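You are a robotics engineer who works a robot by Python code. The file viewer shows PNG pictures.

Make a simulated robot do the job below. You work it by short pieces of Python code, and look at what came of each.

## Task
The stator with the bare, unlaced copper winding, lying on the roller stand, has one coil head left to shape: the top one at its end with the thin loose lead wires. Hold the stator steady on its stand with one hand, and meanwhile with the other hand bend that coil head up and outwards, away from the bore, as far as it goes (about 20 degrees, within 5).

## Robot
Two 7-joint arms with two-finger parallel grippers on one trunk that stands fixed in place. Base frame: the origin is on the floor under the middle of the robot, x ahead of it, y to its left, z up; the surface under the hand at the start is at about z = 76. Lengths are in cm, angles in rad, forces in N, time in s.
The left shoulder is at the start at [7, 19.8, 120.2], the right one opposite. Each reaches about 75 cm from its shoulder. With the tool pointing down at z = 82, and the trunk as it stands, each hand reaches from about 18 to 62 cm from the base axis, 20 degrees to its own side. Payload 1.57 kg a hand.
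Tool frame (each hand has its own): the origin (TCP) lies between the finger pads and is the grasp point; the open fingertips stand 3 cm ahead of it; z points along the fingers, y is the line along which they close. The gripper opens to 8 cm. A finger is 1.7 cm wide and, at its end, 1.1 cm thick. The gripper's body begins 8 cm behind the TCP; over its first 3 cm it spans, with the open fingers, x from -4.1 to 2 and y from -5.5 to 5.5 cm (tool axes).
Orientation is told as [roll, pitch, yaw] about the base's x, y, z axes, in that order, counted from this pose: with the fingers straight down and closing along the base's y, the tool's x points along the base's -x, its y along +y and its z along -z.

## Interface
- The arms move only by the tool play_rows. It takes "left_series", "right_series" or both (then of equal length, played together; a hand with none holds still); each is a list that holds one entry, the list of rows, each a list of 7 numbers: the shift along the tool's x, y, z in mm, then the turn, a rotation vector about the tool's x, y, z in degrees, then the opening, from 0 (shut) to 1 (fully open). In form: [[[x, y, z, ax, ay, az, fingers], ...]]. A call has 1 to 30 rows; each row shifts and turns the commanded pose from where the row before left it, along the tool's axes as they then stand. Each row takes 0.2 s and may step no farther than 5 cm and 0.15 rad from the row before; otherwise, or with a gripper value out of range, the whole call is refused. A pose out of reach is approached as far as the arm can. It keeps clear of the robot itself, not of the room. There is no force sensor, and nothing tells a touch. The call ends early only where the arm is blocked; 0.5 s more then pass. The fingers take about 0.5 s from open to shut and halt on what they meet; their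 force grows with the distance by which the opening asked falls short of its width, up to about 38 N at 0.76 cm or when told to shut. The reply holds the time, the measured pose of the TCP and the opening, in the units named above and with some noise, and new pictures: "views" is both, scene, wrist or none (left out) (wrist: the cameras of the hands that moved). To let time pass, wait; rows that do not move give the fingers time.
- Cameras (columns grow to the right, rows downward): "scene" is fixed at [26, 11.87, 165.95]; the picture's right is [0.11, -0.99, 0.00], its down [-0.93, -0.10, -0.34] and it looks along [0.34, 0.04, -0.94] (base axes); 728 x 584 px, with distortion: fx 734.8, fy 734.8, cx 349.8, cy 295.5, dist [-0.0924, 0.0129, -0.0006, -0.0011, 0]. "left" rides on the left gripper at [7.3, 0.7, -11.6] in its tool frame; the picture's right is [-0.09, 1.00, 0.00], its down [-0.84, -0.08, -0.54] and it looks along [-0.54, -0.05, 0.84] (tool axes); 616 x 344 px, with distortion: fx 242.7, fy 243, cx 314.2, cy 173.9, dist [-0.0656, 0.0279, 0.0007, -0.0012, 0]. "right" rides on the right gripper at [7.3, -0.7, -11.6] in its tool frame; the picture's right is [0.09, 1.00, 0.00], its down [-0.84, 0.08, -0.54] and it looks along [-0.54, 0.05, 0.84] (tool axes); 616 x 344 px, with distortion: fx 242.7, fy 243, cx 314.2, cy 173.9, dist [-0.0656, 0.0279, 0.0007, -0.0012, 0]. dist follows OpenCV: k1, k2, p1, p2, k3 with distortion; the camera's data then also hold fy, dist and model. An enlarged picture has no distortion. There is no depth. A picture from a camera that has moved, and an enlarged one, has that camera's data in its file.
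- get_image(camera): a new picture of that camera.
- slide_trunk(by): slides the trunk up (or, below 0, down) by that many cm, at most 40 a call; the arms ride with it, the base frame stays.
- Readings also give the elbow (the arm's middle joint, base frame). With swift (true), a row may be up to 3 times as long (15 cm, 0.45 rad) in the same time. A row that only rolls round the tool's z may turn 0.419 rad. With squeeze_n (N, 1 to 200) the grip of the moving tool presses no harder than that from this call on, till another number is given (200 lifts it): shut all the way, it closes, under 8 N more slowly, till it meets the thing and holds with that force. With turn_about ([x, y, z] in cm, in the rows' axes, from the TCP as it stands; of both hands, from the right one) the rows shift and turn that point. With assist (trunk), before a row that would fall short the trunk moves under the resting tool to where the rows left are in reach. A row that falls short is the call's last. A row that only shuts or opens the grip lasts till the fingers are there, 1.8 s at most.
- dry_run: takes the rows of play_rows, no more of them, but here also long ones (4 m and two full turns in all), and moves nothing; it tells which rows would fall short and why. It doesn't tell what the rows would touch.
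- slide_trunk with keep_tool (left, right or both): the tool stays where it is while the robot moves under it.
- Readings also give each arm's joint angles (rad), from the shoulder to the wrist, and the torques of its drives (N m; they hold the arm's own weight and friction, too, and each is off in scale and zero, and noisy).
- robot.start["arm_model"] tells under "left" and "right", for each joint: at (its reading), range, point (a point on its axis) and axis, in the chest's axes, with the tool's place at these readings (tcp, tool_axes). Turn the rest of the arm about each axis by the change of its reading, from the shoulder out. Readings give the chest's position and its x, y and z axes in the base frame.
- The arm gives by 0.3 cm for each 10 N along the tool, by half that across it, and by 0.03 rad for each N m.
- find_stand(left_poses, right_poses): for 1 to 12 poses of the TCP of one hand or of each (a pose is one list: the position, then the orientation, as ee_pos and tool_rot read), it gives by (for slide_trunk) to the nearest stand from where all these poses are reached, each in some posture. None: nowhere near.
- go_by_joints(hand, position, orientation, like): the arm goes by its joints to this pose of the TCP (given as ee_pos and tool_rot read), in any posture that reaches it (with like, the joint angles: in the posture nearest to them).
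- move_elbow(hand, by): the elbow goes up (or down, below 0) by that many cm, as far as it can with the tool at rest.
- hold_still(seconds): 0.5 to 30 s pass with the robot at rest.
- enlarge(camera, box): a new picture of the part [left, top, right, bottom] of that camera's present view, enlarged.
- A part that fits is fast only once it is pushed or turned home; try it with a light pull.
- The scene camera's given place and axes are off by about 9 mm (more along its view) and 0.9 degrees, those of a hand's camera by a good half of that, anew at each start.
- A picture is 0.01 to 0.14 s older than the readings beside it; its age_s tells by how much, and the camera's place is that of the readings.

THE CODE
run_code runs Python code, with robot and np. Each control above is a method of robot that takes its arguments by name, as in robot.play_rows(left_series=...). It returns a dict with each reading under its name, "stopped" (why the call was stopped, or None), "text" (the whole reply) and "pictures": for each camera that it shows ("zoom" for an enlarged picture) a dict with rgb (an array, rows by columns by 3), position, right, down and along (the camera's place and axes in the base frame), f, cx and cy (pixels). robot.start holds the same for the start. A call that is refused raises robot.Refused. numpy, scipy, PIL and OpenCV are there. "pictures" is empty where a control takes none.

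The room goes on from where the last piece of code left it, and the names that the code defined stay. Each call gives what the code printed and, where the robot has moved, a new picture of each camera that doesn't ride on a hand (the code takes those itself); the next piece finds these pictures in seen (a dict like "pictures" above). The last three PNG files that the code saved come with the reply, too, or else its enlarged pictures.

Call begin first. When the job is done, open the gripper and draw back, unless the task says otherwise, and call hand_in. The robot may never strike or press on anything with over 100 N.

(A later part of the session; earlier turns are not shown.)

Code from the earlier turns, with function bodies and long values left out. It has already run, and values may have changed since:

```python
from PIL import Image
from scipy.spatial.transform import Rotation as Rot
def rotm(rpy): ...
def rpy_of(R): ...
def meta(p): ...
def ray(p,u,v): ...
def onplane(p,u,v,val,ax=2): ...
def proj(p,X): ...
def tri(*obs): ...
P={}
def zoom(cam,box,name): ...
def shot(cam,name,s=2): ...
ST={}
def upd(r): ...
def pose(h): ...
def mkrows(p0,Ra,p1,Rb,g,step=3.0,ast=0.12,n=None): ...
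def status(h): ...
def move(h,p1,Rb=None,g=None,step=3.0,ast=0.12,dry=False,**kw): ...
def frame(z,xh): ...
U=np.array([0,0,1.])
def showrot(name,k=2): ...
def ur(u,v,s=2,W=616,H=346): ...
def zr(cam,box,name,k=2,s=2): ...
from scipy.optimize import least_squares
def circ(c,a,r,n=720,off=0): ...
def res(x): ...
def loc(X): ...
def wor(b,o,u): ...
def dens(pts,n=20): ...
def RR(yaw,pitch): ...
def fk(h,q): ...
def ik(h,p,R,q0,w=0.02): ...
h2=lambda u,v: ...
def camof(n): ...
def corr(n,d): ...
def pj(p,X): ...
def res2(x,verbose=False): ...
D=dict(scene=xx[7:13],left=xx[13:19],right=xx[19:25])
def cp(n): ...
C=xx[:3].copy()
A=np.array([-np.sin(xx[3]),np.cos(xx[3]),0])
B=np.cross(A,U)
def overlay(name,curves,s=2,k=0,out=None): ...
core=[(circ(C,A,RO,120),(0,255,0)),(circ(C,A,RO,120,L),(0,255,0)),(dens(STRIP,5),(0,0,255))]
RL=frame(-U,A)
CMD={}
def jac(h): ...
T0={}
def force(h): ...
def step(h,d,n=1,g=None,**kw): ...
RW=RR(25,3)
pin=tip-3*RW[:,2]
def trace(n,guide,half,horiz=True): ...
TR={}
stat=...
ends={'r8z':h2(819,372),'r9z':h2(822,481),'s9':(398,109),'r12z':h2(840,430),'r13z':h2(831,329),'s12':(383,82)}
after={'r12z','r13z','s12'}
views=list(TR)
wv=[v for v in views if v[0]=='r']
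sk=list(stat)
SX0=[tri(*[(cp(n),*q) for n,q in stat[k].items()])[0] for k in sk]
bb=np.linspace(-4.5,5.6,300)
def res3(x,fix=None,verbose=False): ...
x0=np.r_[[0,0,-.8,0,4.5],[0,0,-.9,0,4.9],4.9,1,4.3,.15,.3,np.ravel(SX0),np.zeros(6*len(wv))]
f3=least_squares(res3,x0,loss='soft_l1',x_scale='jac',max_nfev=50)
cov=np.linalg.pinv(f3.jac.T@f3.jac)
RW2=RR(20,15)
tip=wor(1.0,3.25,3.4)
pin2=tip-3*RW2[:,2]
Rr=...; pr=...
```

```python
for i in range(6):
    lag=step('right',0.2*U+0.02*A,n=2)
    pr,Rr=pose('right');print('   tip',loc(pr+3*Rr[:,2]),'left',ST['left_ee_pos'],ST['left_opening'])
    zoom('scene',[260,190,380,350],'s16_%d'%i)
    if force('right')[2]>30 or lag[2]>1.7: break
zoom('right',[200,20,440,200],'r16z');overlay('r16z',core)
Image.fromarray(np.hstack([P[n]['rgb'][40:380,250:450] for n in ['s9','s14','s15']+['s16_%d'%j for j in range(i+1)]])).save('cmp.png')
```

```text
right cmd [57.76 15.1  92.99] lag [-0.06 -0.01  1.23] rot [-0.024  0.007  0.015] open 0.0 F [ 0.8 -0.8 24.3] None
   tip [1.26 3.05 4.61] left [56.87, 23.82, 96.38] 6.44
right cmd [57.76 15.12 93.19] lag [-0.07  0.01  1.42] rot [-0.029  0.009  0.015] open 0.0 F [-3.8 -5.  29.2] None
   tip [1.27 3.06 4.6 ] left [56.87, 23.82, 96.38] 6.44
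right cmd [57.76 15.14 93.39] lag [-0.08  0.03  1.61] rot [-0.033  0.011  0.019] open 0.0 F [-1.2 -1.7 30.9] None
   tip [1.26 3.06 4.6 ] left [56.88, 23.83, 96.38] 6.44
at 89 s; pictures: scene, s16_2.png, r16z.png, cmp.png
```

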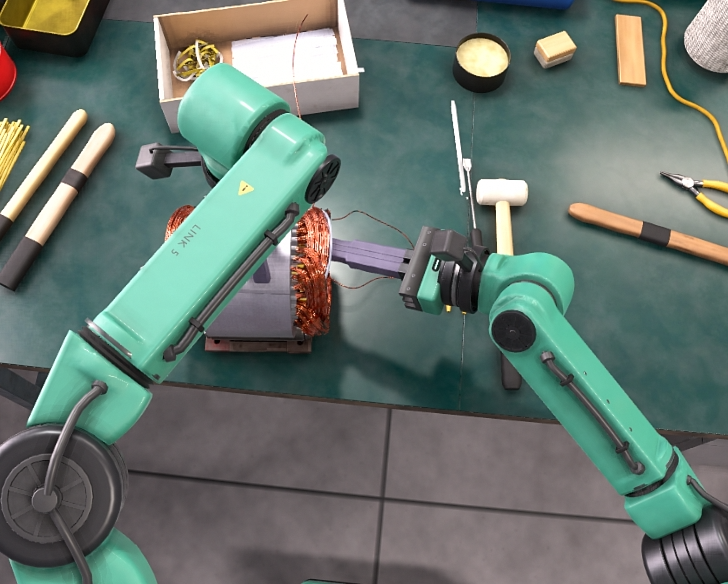

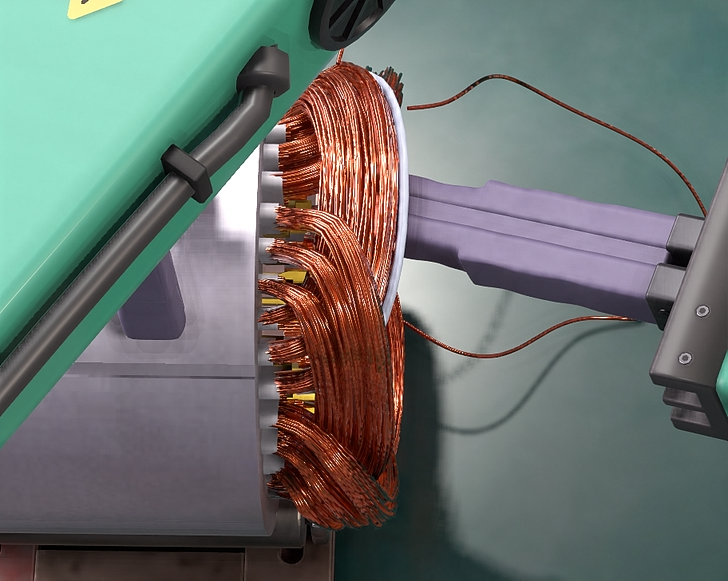

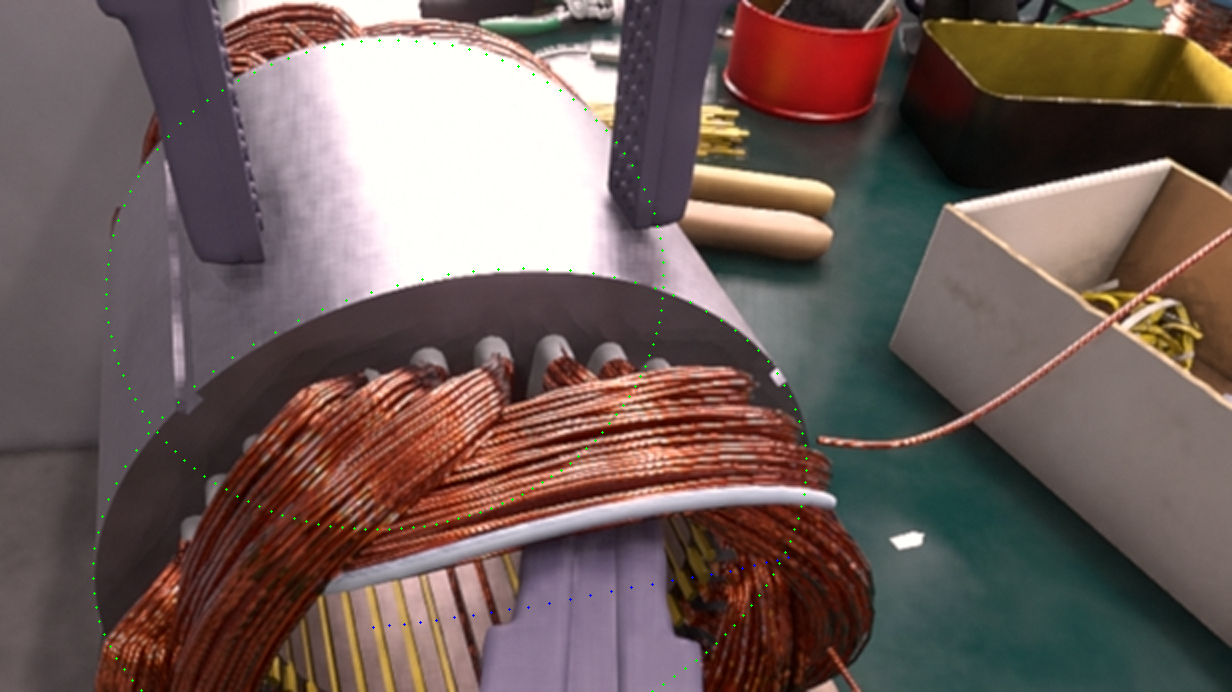

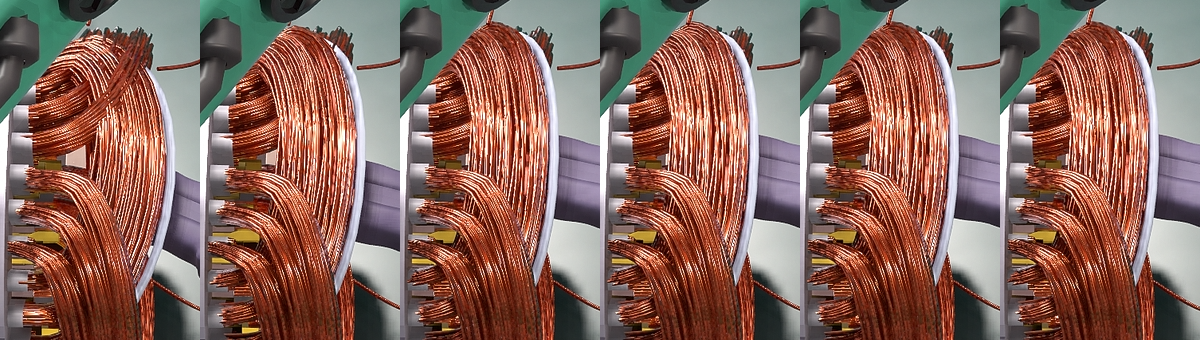

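```python
step('right',-1.4*U,n=4)
step('right',-1.3*U,n=3)
step('right',-3.5*RW2[:,2]-0.7*U,n=4)
move('right',pin-5*RW[:,2],RW,step=1.0,ast=0.05)
zr('right',[215,30,415,190],'r17z',k=0)
move('right',pin-0.0*RW[:,2],RW,step=1.0,ast=0.05)
zr('right',[200,20,440,200],'r18z',k=0)
move('right',pin-5*RW[:,2],RW,step=1.0,ast=0.05)
zoom('scene',[260,190,380,350],'s18');status('left')
```

```text
right cmd [57.76 15.14 91.99] lag [-0.06  0.05  0.3 ] rot [-0.006 -0.001  0.012] open 0.0 F [2.1 2.2 6.6] None
right cmd [57.76 15.14 90.69] lag [ 0.06 -0.08  0.16] rot [-0.    -0.001  0.008] open 0.0 F [-0.9 -1.8 -0.5] None
right cmd [56.88 11.88 90.9 ] lag [ 0.07 -0.06  0.11] rot [-0.001 -0.001  0.008] open 0.0 F [-1.3 -2.4 -0. ] None
right t 96.6 pos [56.19, 10.69, 89.37] rot [-0.034, 1.519, -1.954] open 0.0 elb [23.78, -24.83, 90.03] 
  q [0.653, 0.264, -0.726, 1.506, 1.667, -0.604, 2.152] tau [10.11, -2.44, 4.8, 6.11, 0.12, 0.34, 0.05] stopped None
right t 98.9 pos [57.7, 15.48, 89.27] rot [-0.043, 1.517, -1.965] open 0.0 elb [25.2, -20.52, 91.12] 
  q [0.742, 0.091, -0.754, 1.297, 1.649, -0.585, 2.096] tau [10.5, -2.71, 3.91, 6.84, 0.01, 0.4, 0.16] stopped None
right t 101.3 pos [56.0, 10.71, 89.34] rot [0.025, 1.518, -1.904] open 0.0 elb [23.57, -24.57, 89.81] 
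  q [0.654, 0.281, -0.747, 1.525, 1.669, -0.583, 2.164] tau [10.66, -0.91, 5.17, 6.14, 0.11, 0.3, 0.05] stopped None
left t 101.3 pos [56.73, 23.71, 96.46] rot [0.013, 0.001, -1.482] open 6.37 elb [27.82, 31.8, 115.52] 
  q [1.946, 0.597, -1.871, 1.194, 1.88, -1.599, -0.925] tau [2.9, -1.67, 0.03, 0.26, 0.79, 0.29, 0.07] stopped None
at 101 s; pictures: scene, r17z.png, r18z.png, s18.png
```

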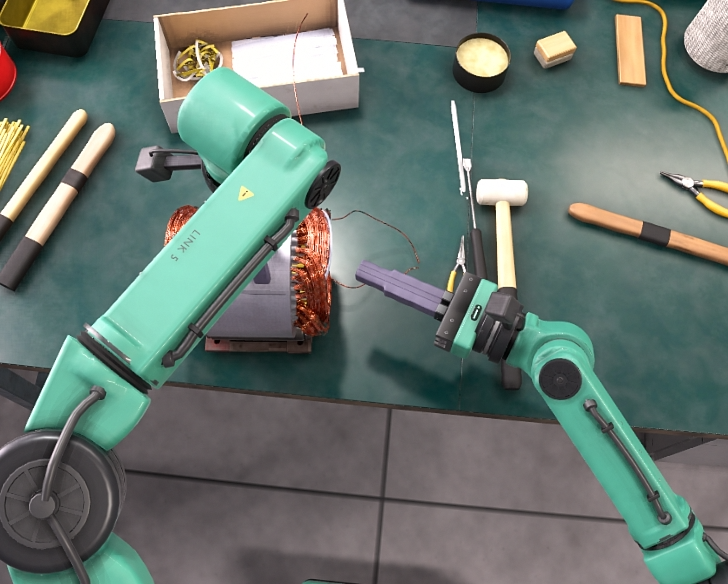

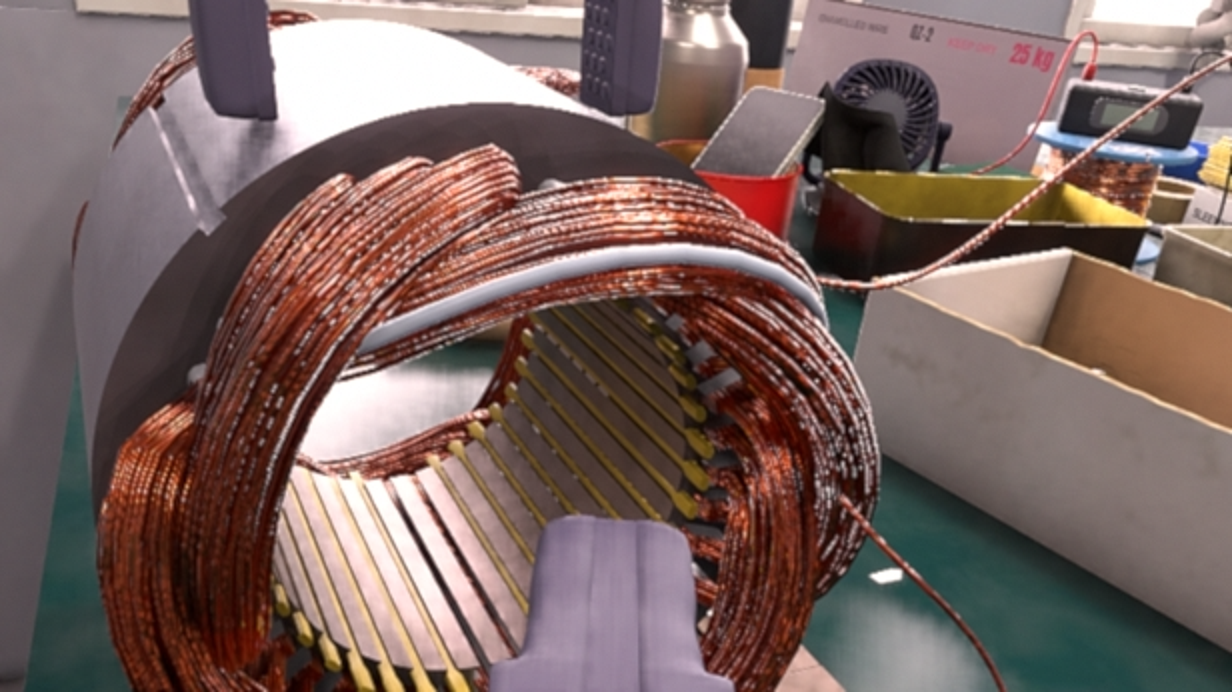

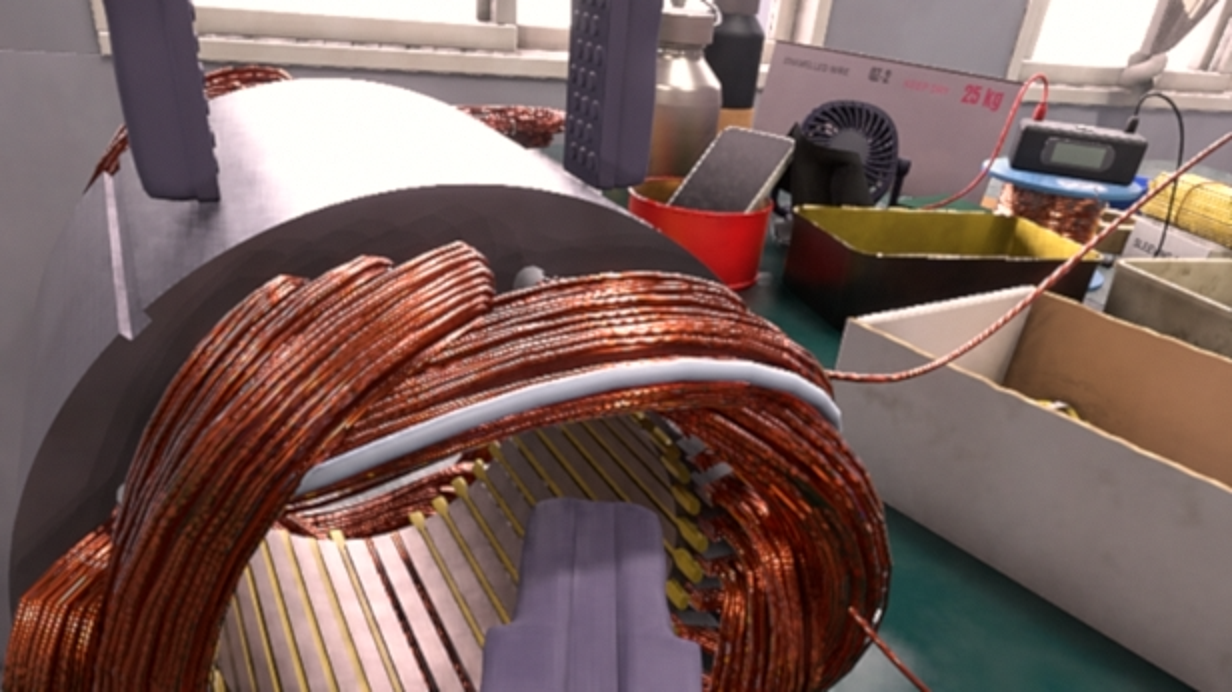

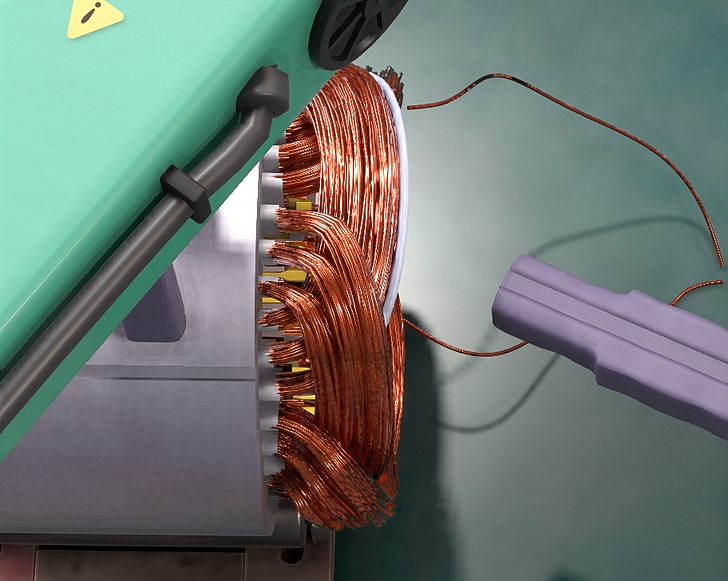

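```python
TR['r17z']=trace('r17z',[h2(*q) for q in [(370,338),(450,303),(530,276),(620,257),(700,254),(760,267),(812,298)]],10)
TR['r18z']=trace('r18z',[h2(*q) for q in [(310,480),(380,450),(480,412),(580,384),(680,369),(750,372),(800,386),(830,408)]],12)
TR['s18']=trace('s18',[(378,80),(393,110),(402,160),(403,210),(398,270),(387,318)],10,False)
stat['ld1'].update({'r17z':h2(843,499),'r18z':h2(851,609),'s18':(408,108)})
stat['gr'].update({'r17z':h2(208,235),'r18z':h2(131,339),'s18':(255,379)})
stat['nb'].update({'r17z':h2(494,144),'r18z':h2(460,241)})
for k in ['s9','s12']: ends.pop(k,None)
views=['r8z','r9z','r3zz','s9','r17z','r18z','s18'];wv=[v for v in views if v[0]=='r'];after={'r17z','r18z','s18'}
f4=least_squares(res3,f3.x,loss='soft_l1',x_scale='jac',max_nfev=50)
res3(f4.x,verbose=True);cov=np.linalg.pinv(f4.jac.T@f4.jac)
print('hinge o,u',f4.x[11:13].round(2),'phi',np.degrees(f4.x[13]).round(1),'theta',np.degrees(f4.x[14]).round(1),'+-',np.degrees(np.sqrt(cov[14,14])).round(1),'cost',f4.cost,[len(TR[n]) for n in after])
```

```text
r8z 0.38 [-0.   0.  -0.2  0.5 -0.4 -0.1  0.7  1.3 -0.1 -0.4]
r9z 0.4 [ 0.  -0.4  0.2  0.3 -0.3  0.2  0.  -0.1  0.2  0.2]
r3zz 0.41 [-0.6  0.2]
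s9 0.68 [ 0.2 -0.2  0.3 -0.6  0.   0.3]
r17z 0.29 [-1.7 -0.6  0.  -0.9 -0.1  0.2]
r18z 0.3 [-0.5  0.1 -0.1 -0.3  0.1 -0.1]
s18 0.38 [ 0.2 -0.2  0.   0.3]
[-3.    3.59  3.91] -> [-2.86  3.63  5.13]
[0.7  4.71 4.8 ] -> [0.88 4.25 6.31]
[4.9  3.77 3.92] -> [5.04 3.5  5.14]
hinge o,u [0.02 4.3 ] phi 6.6 theta 19.3 +- 0.7 cost 28.08327689260548 [40, 37, 43]
at 101 s; pictures: none, as the robot has not moved
```

```python
pr,Rr=pose('right')
move('right',pr-7*RW[:,2]+7*U,RW,step=2)
step('left',[0,0,.6],n=3,g=0.82)
step('left',[0,0,1.0],n=3,g=0.86)
step('left',[0,0,6],n=4,g=1.0,squeeze_n=200)
move('left',[47,33,106],RL,g=1.0)
move('right',[48,-4,100],RW,g=1.0)
upd(robot.hold_still(seconds=3))
zoom('scene',[260,190,380,350],'s19');zoom('scene',[140,150,440,390],'s19w')
zr('right',[230,40,410,190],'r19z',k=0)
t=trace('s19',[(378,80),(393,110),(402,160),(403,210),(398,270),(387,318)],10,False)
print('strip shift px',np.mean(np.interp(t[:,1],TR['s18'][:,1],TR['s18'][:,0])-t[:,0]).round(2))
```

```text
right t 105.1 pos [53.56, 4.19, 96.71] rot [0.04, 1.514, -1.88] open 0.0 elb [22.14, -31.31, 91.82] 
  q [0.641, 0.543, -0.654, 1.861, 1.644, -0.635, 2.44] tau [9.34, -0.15, 6.31, 4.74, -0.04, 0.46, 0.04] stopped None
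left cmd [57.03 23.77 95.9 ] lag [ 0.08  0.07 -0.48] rot [-0.003  0.003  0.001] open 6.69 F [  0.5   0.2 -10.4] None
left cmd [57.03 23.77 96.9 ] lag [ 0.11 -0.01 -0.08] rot [-0.001 -0.004 -0.003] open 7.11 F [ 0.6 -0.1 -0.7] None
left cmd [ 57.03  23.77 102.9 ] lag [ 0.05  0.04 -0.17] rot [-0.001 -0.002 -0.001] open 8.01 F [ 0.7 -0.6 -2.1] None
left t 110.2 pos [47.0, 33.0, 105.98] rot [-0.001, -0.001, -1.483] open 8.01 elb [19.27, 39.66, 117.22] 
  q [2.251, 1.021, -1.841, 1.56, 1.918, -1.888, -0.935] tau [9.5, -4.36, 5.13, -1.77, -0.68, -0.05, 0.05] stopped None
right t 112.2 pos [47.91, -4.33, 99.86] rot [0.075, 1.519, -1.85] open 8.02 elb [15.35, -38.23, 93.48] 
  q [0.368, 0.88, -0.332, 2.19, 1.887, -0.67, 2.429] tau [7.4, 4.11, 6.15, 3.76, -0.07, 0.55, 0.1] stopped None
strip shift px 0.02
at 115 s; pictures: scene, s19.png, s19w.png, r19z.png
```

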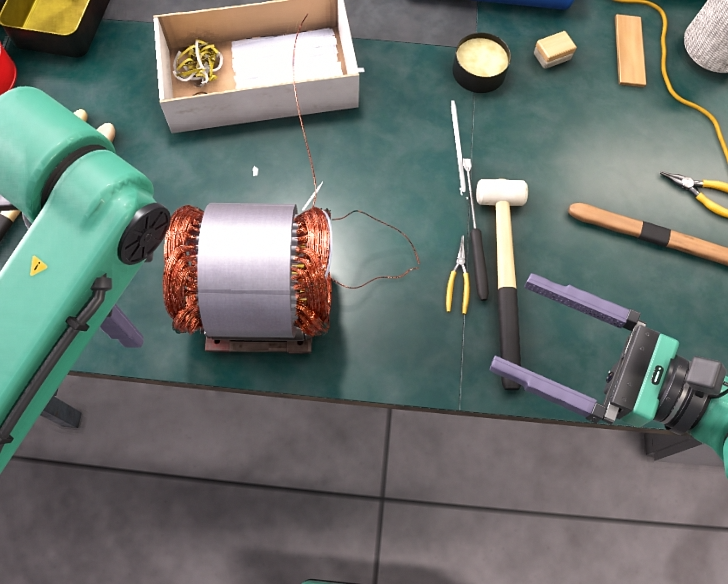

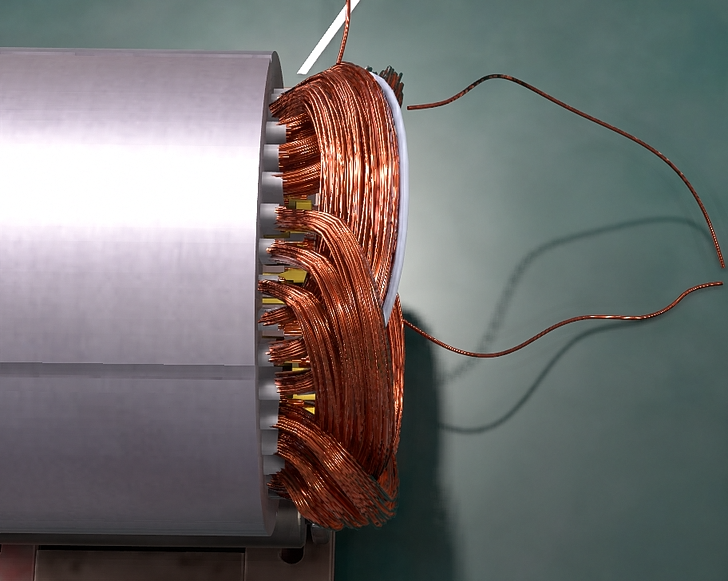

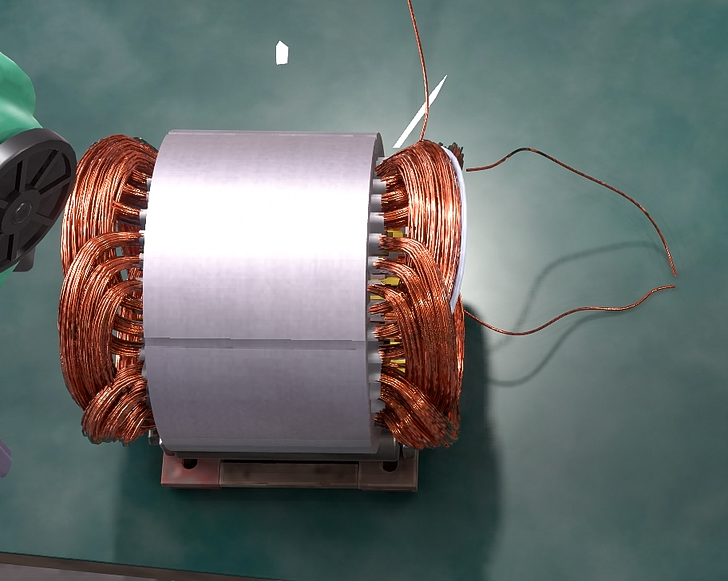

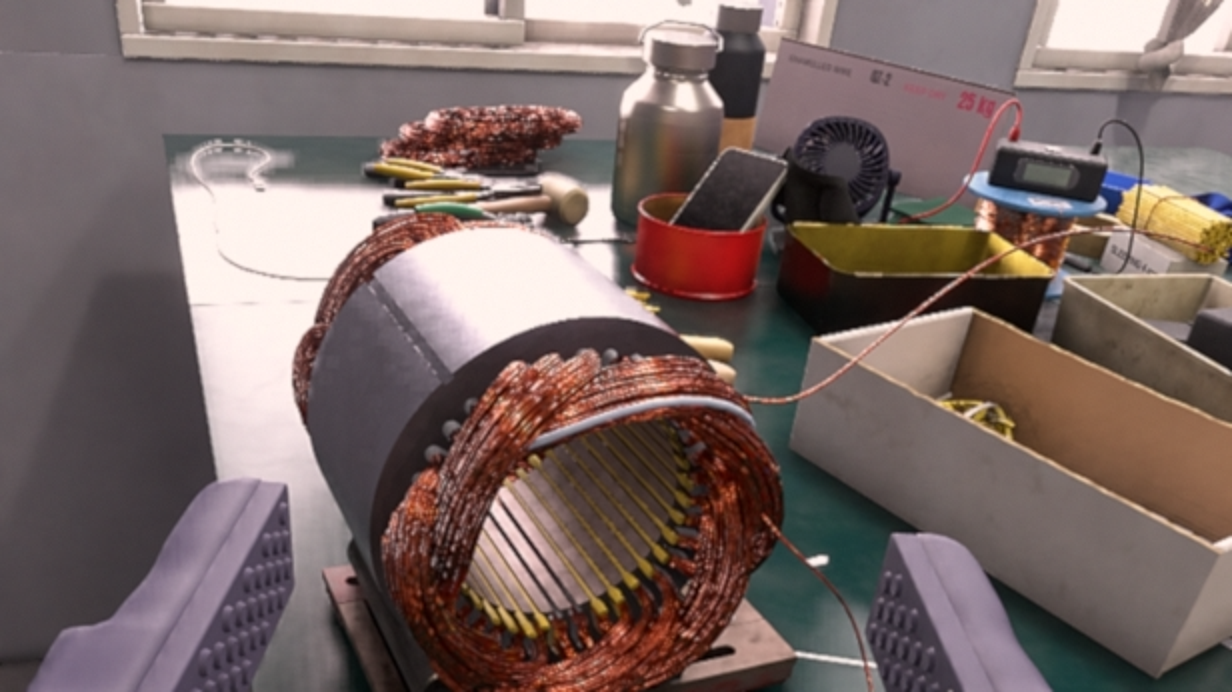

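Request:
hand_in()

```text
Handed in.
```

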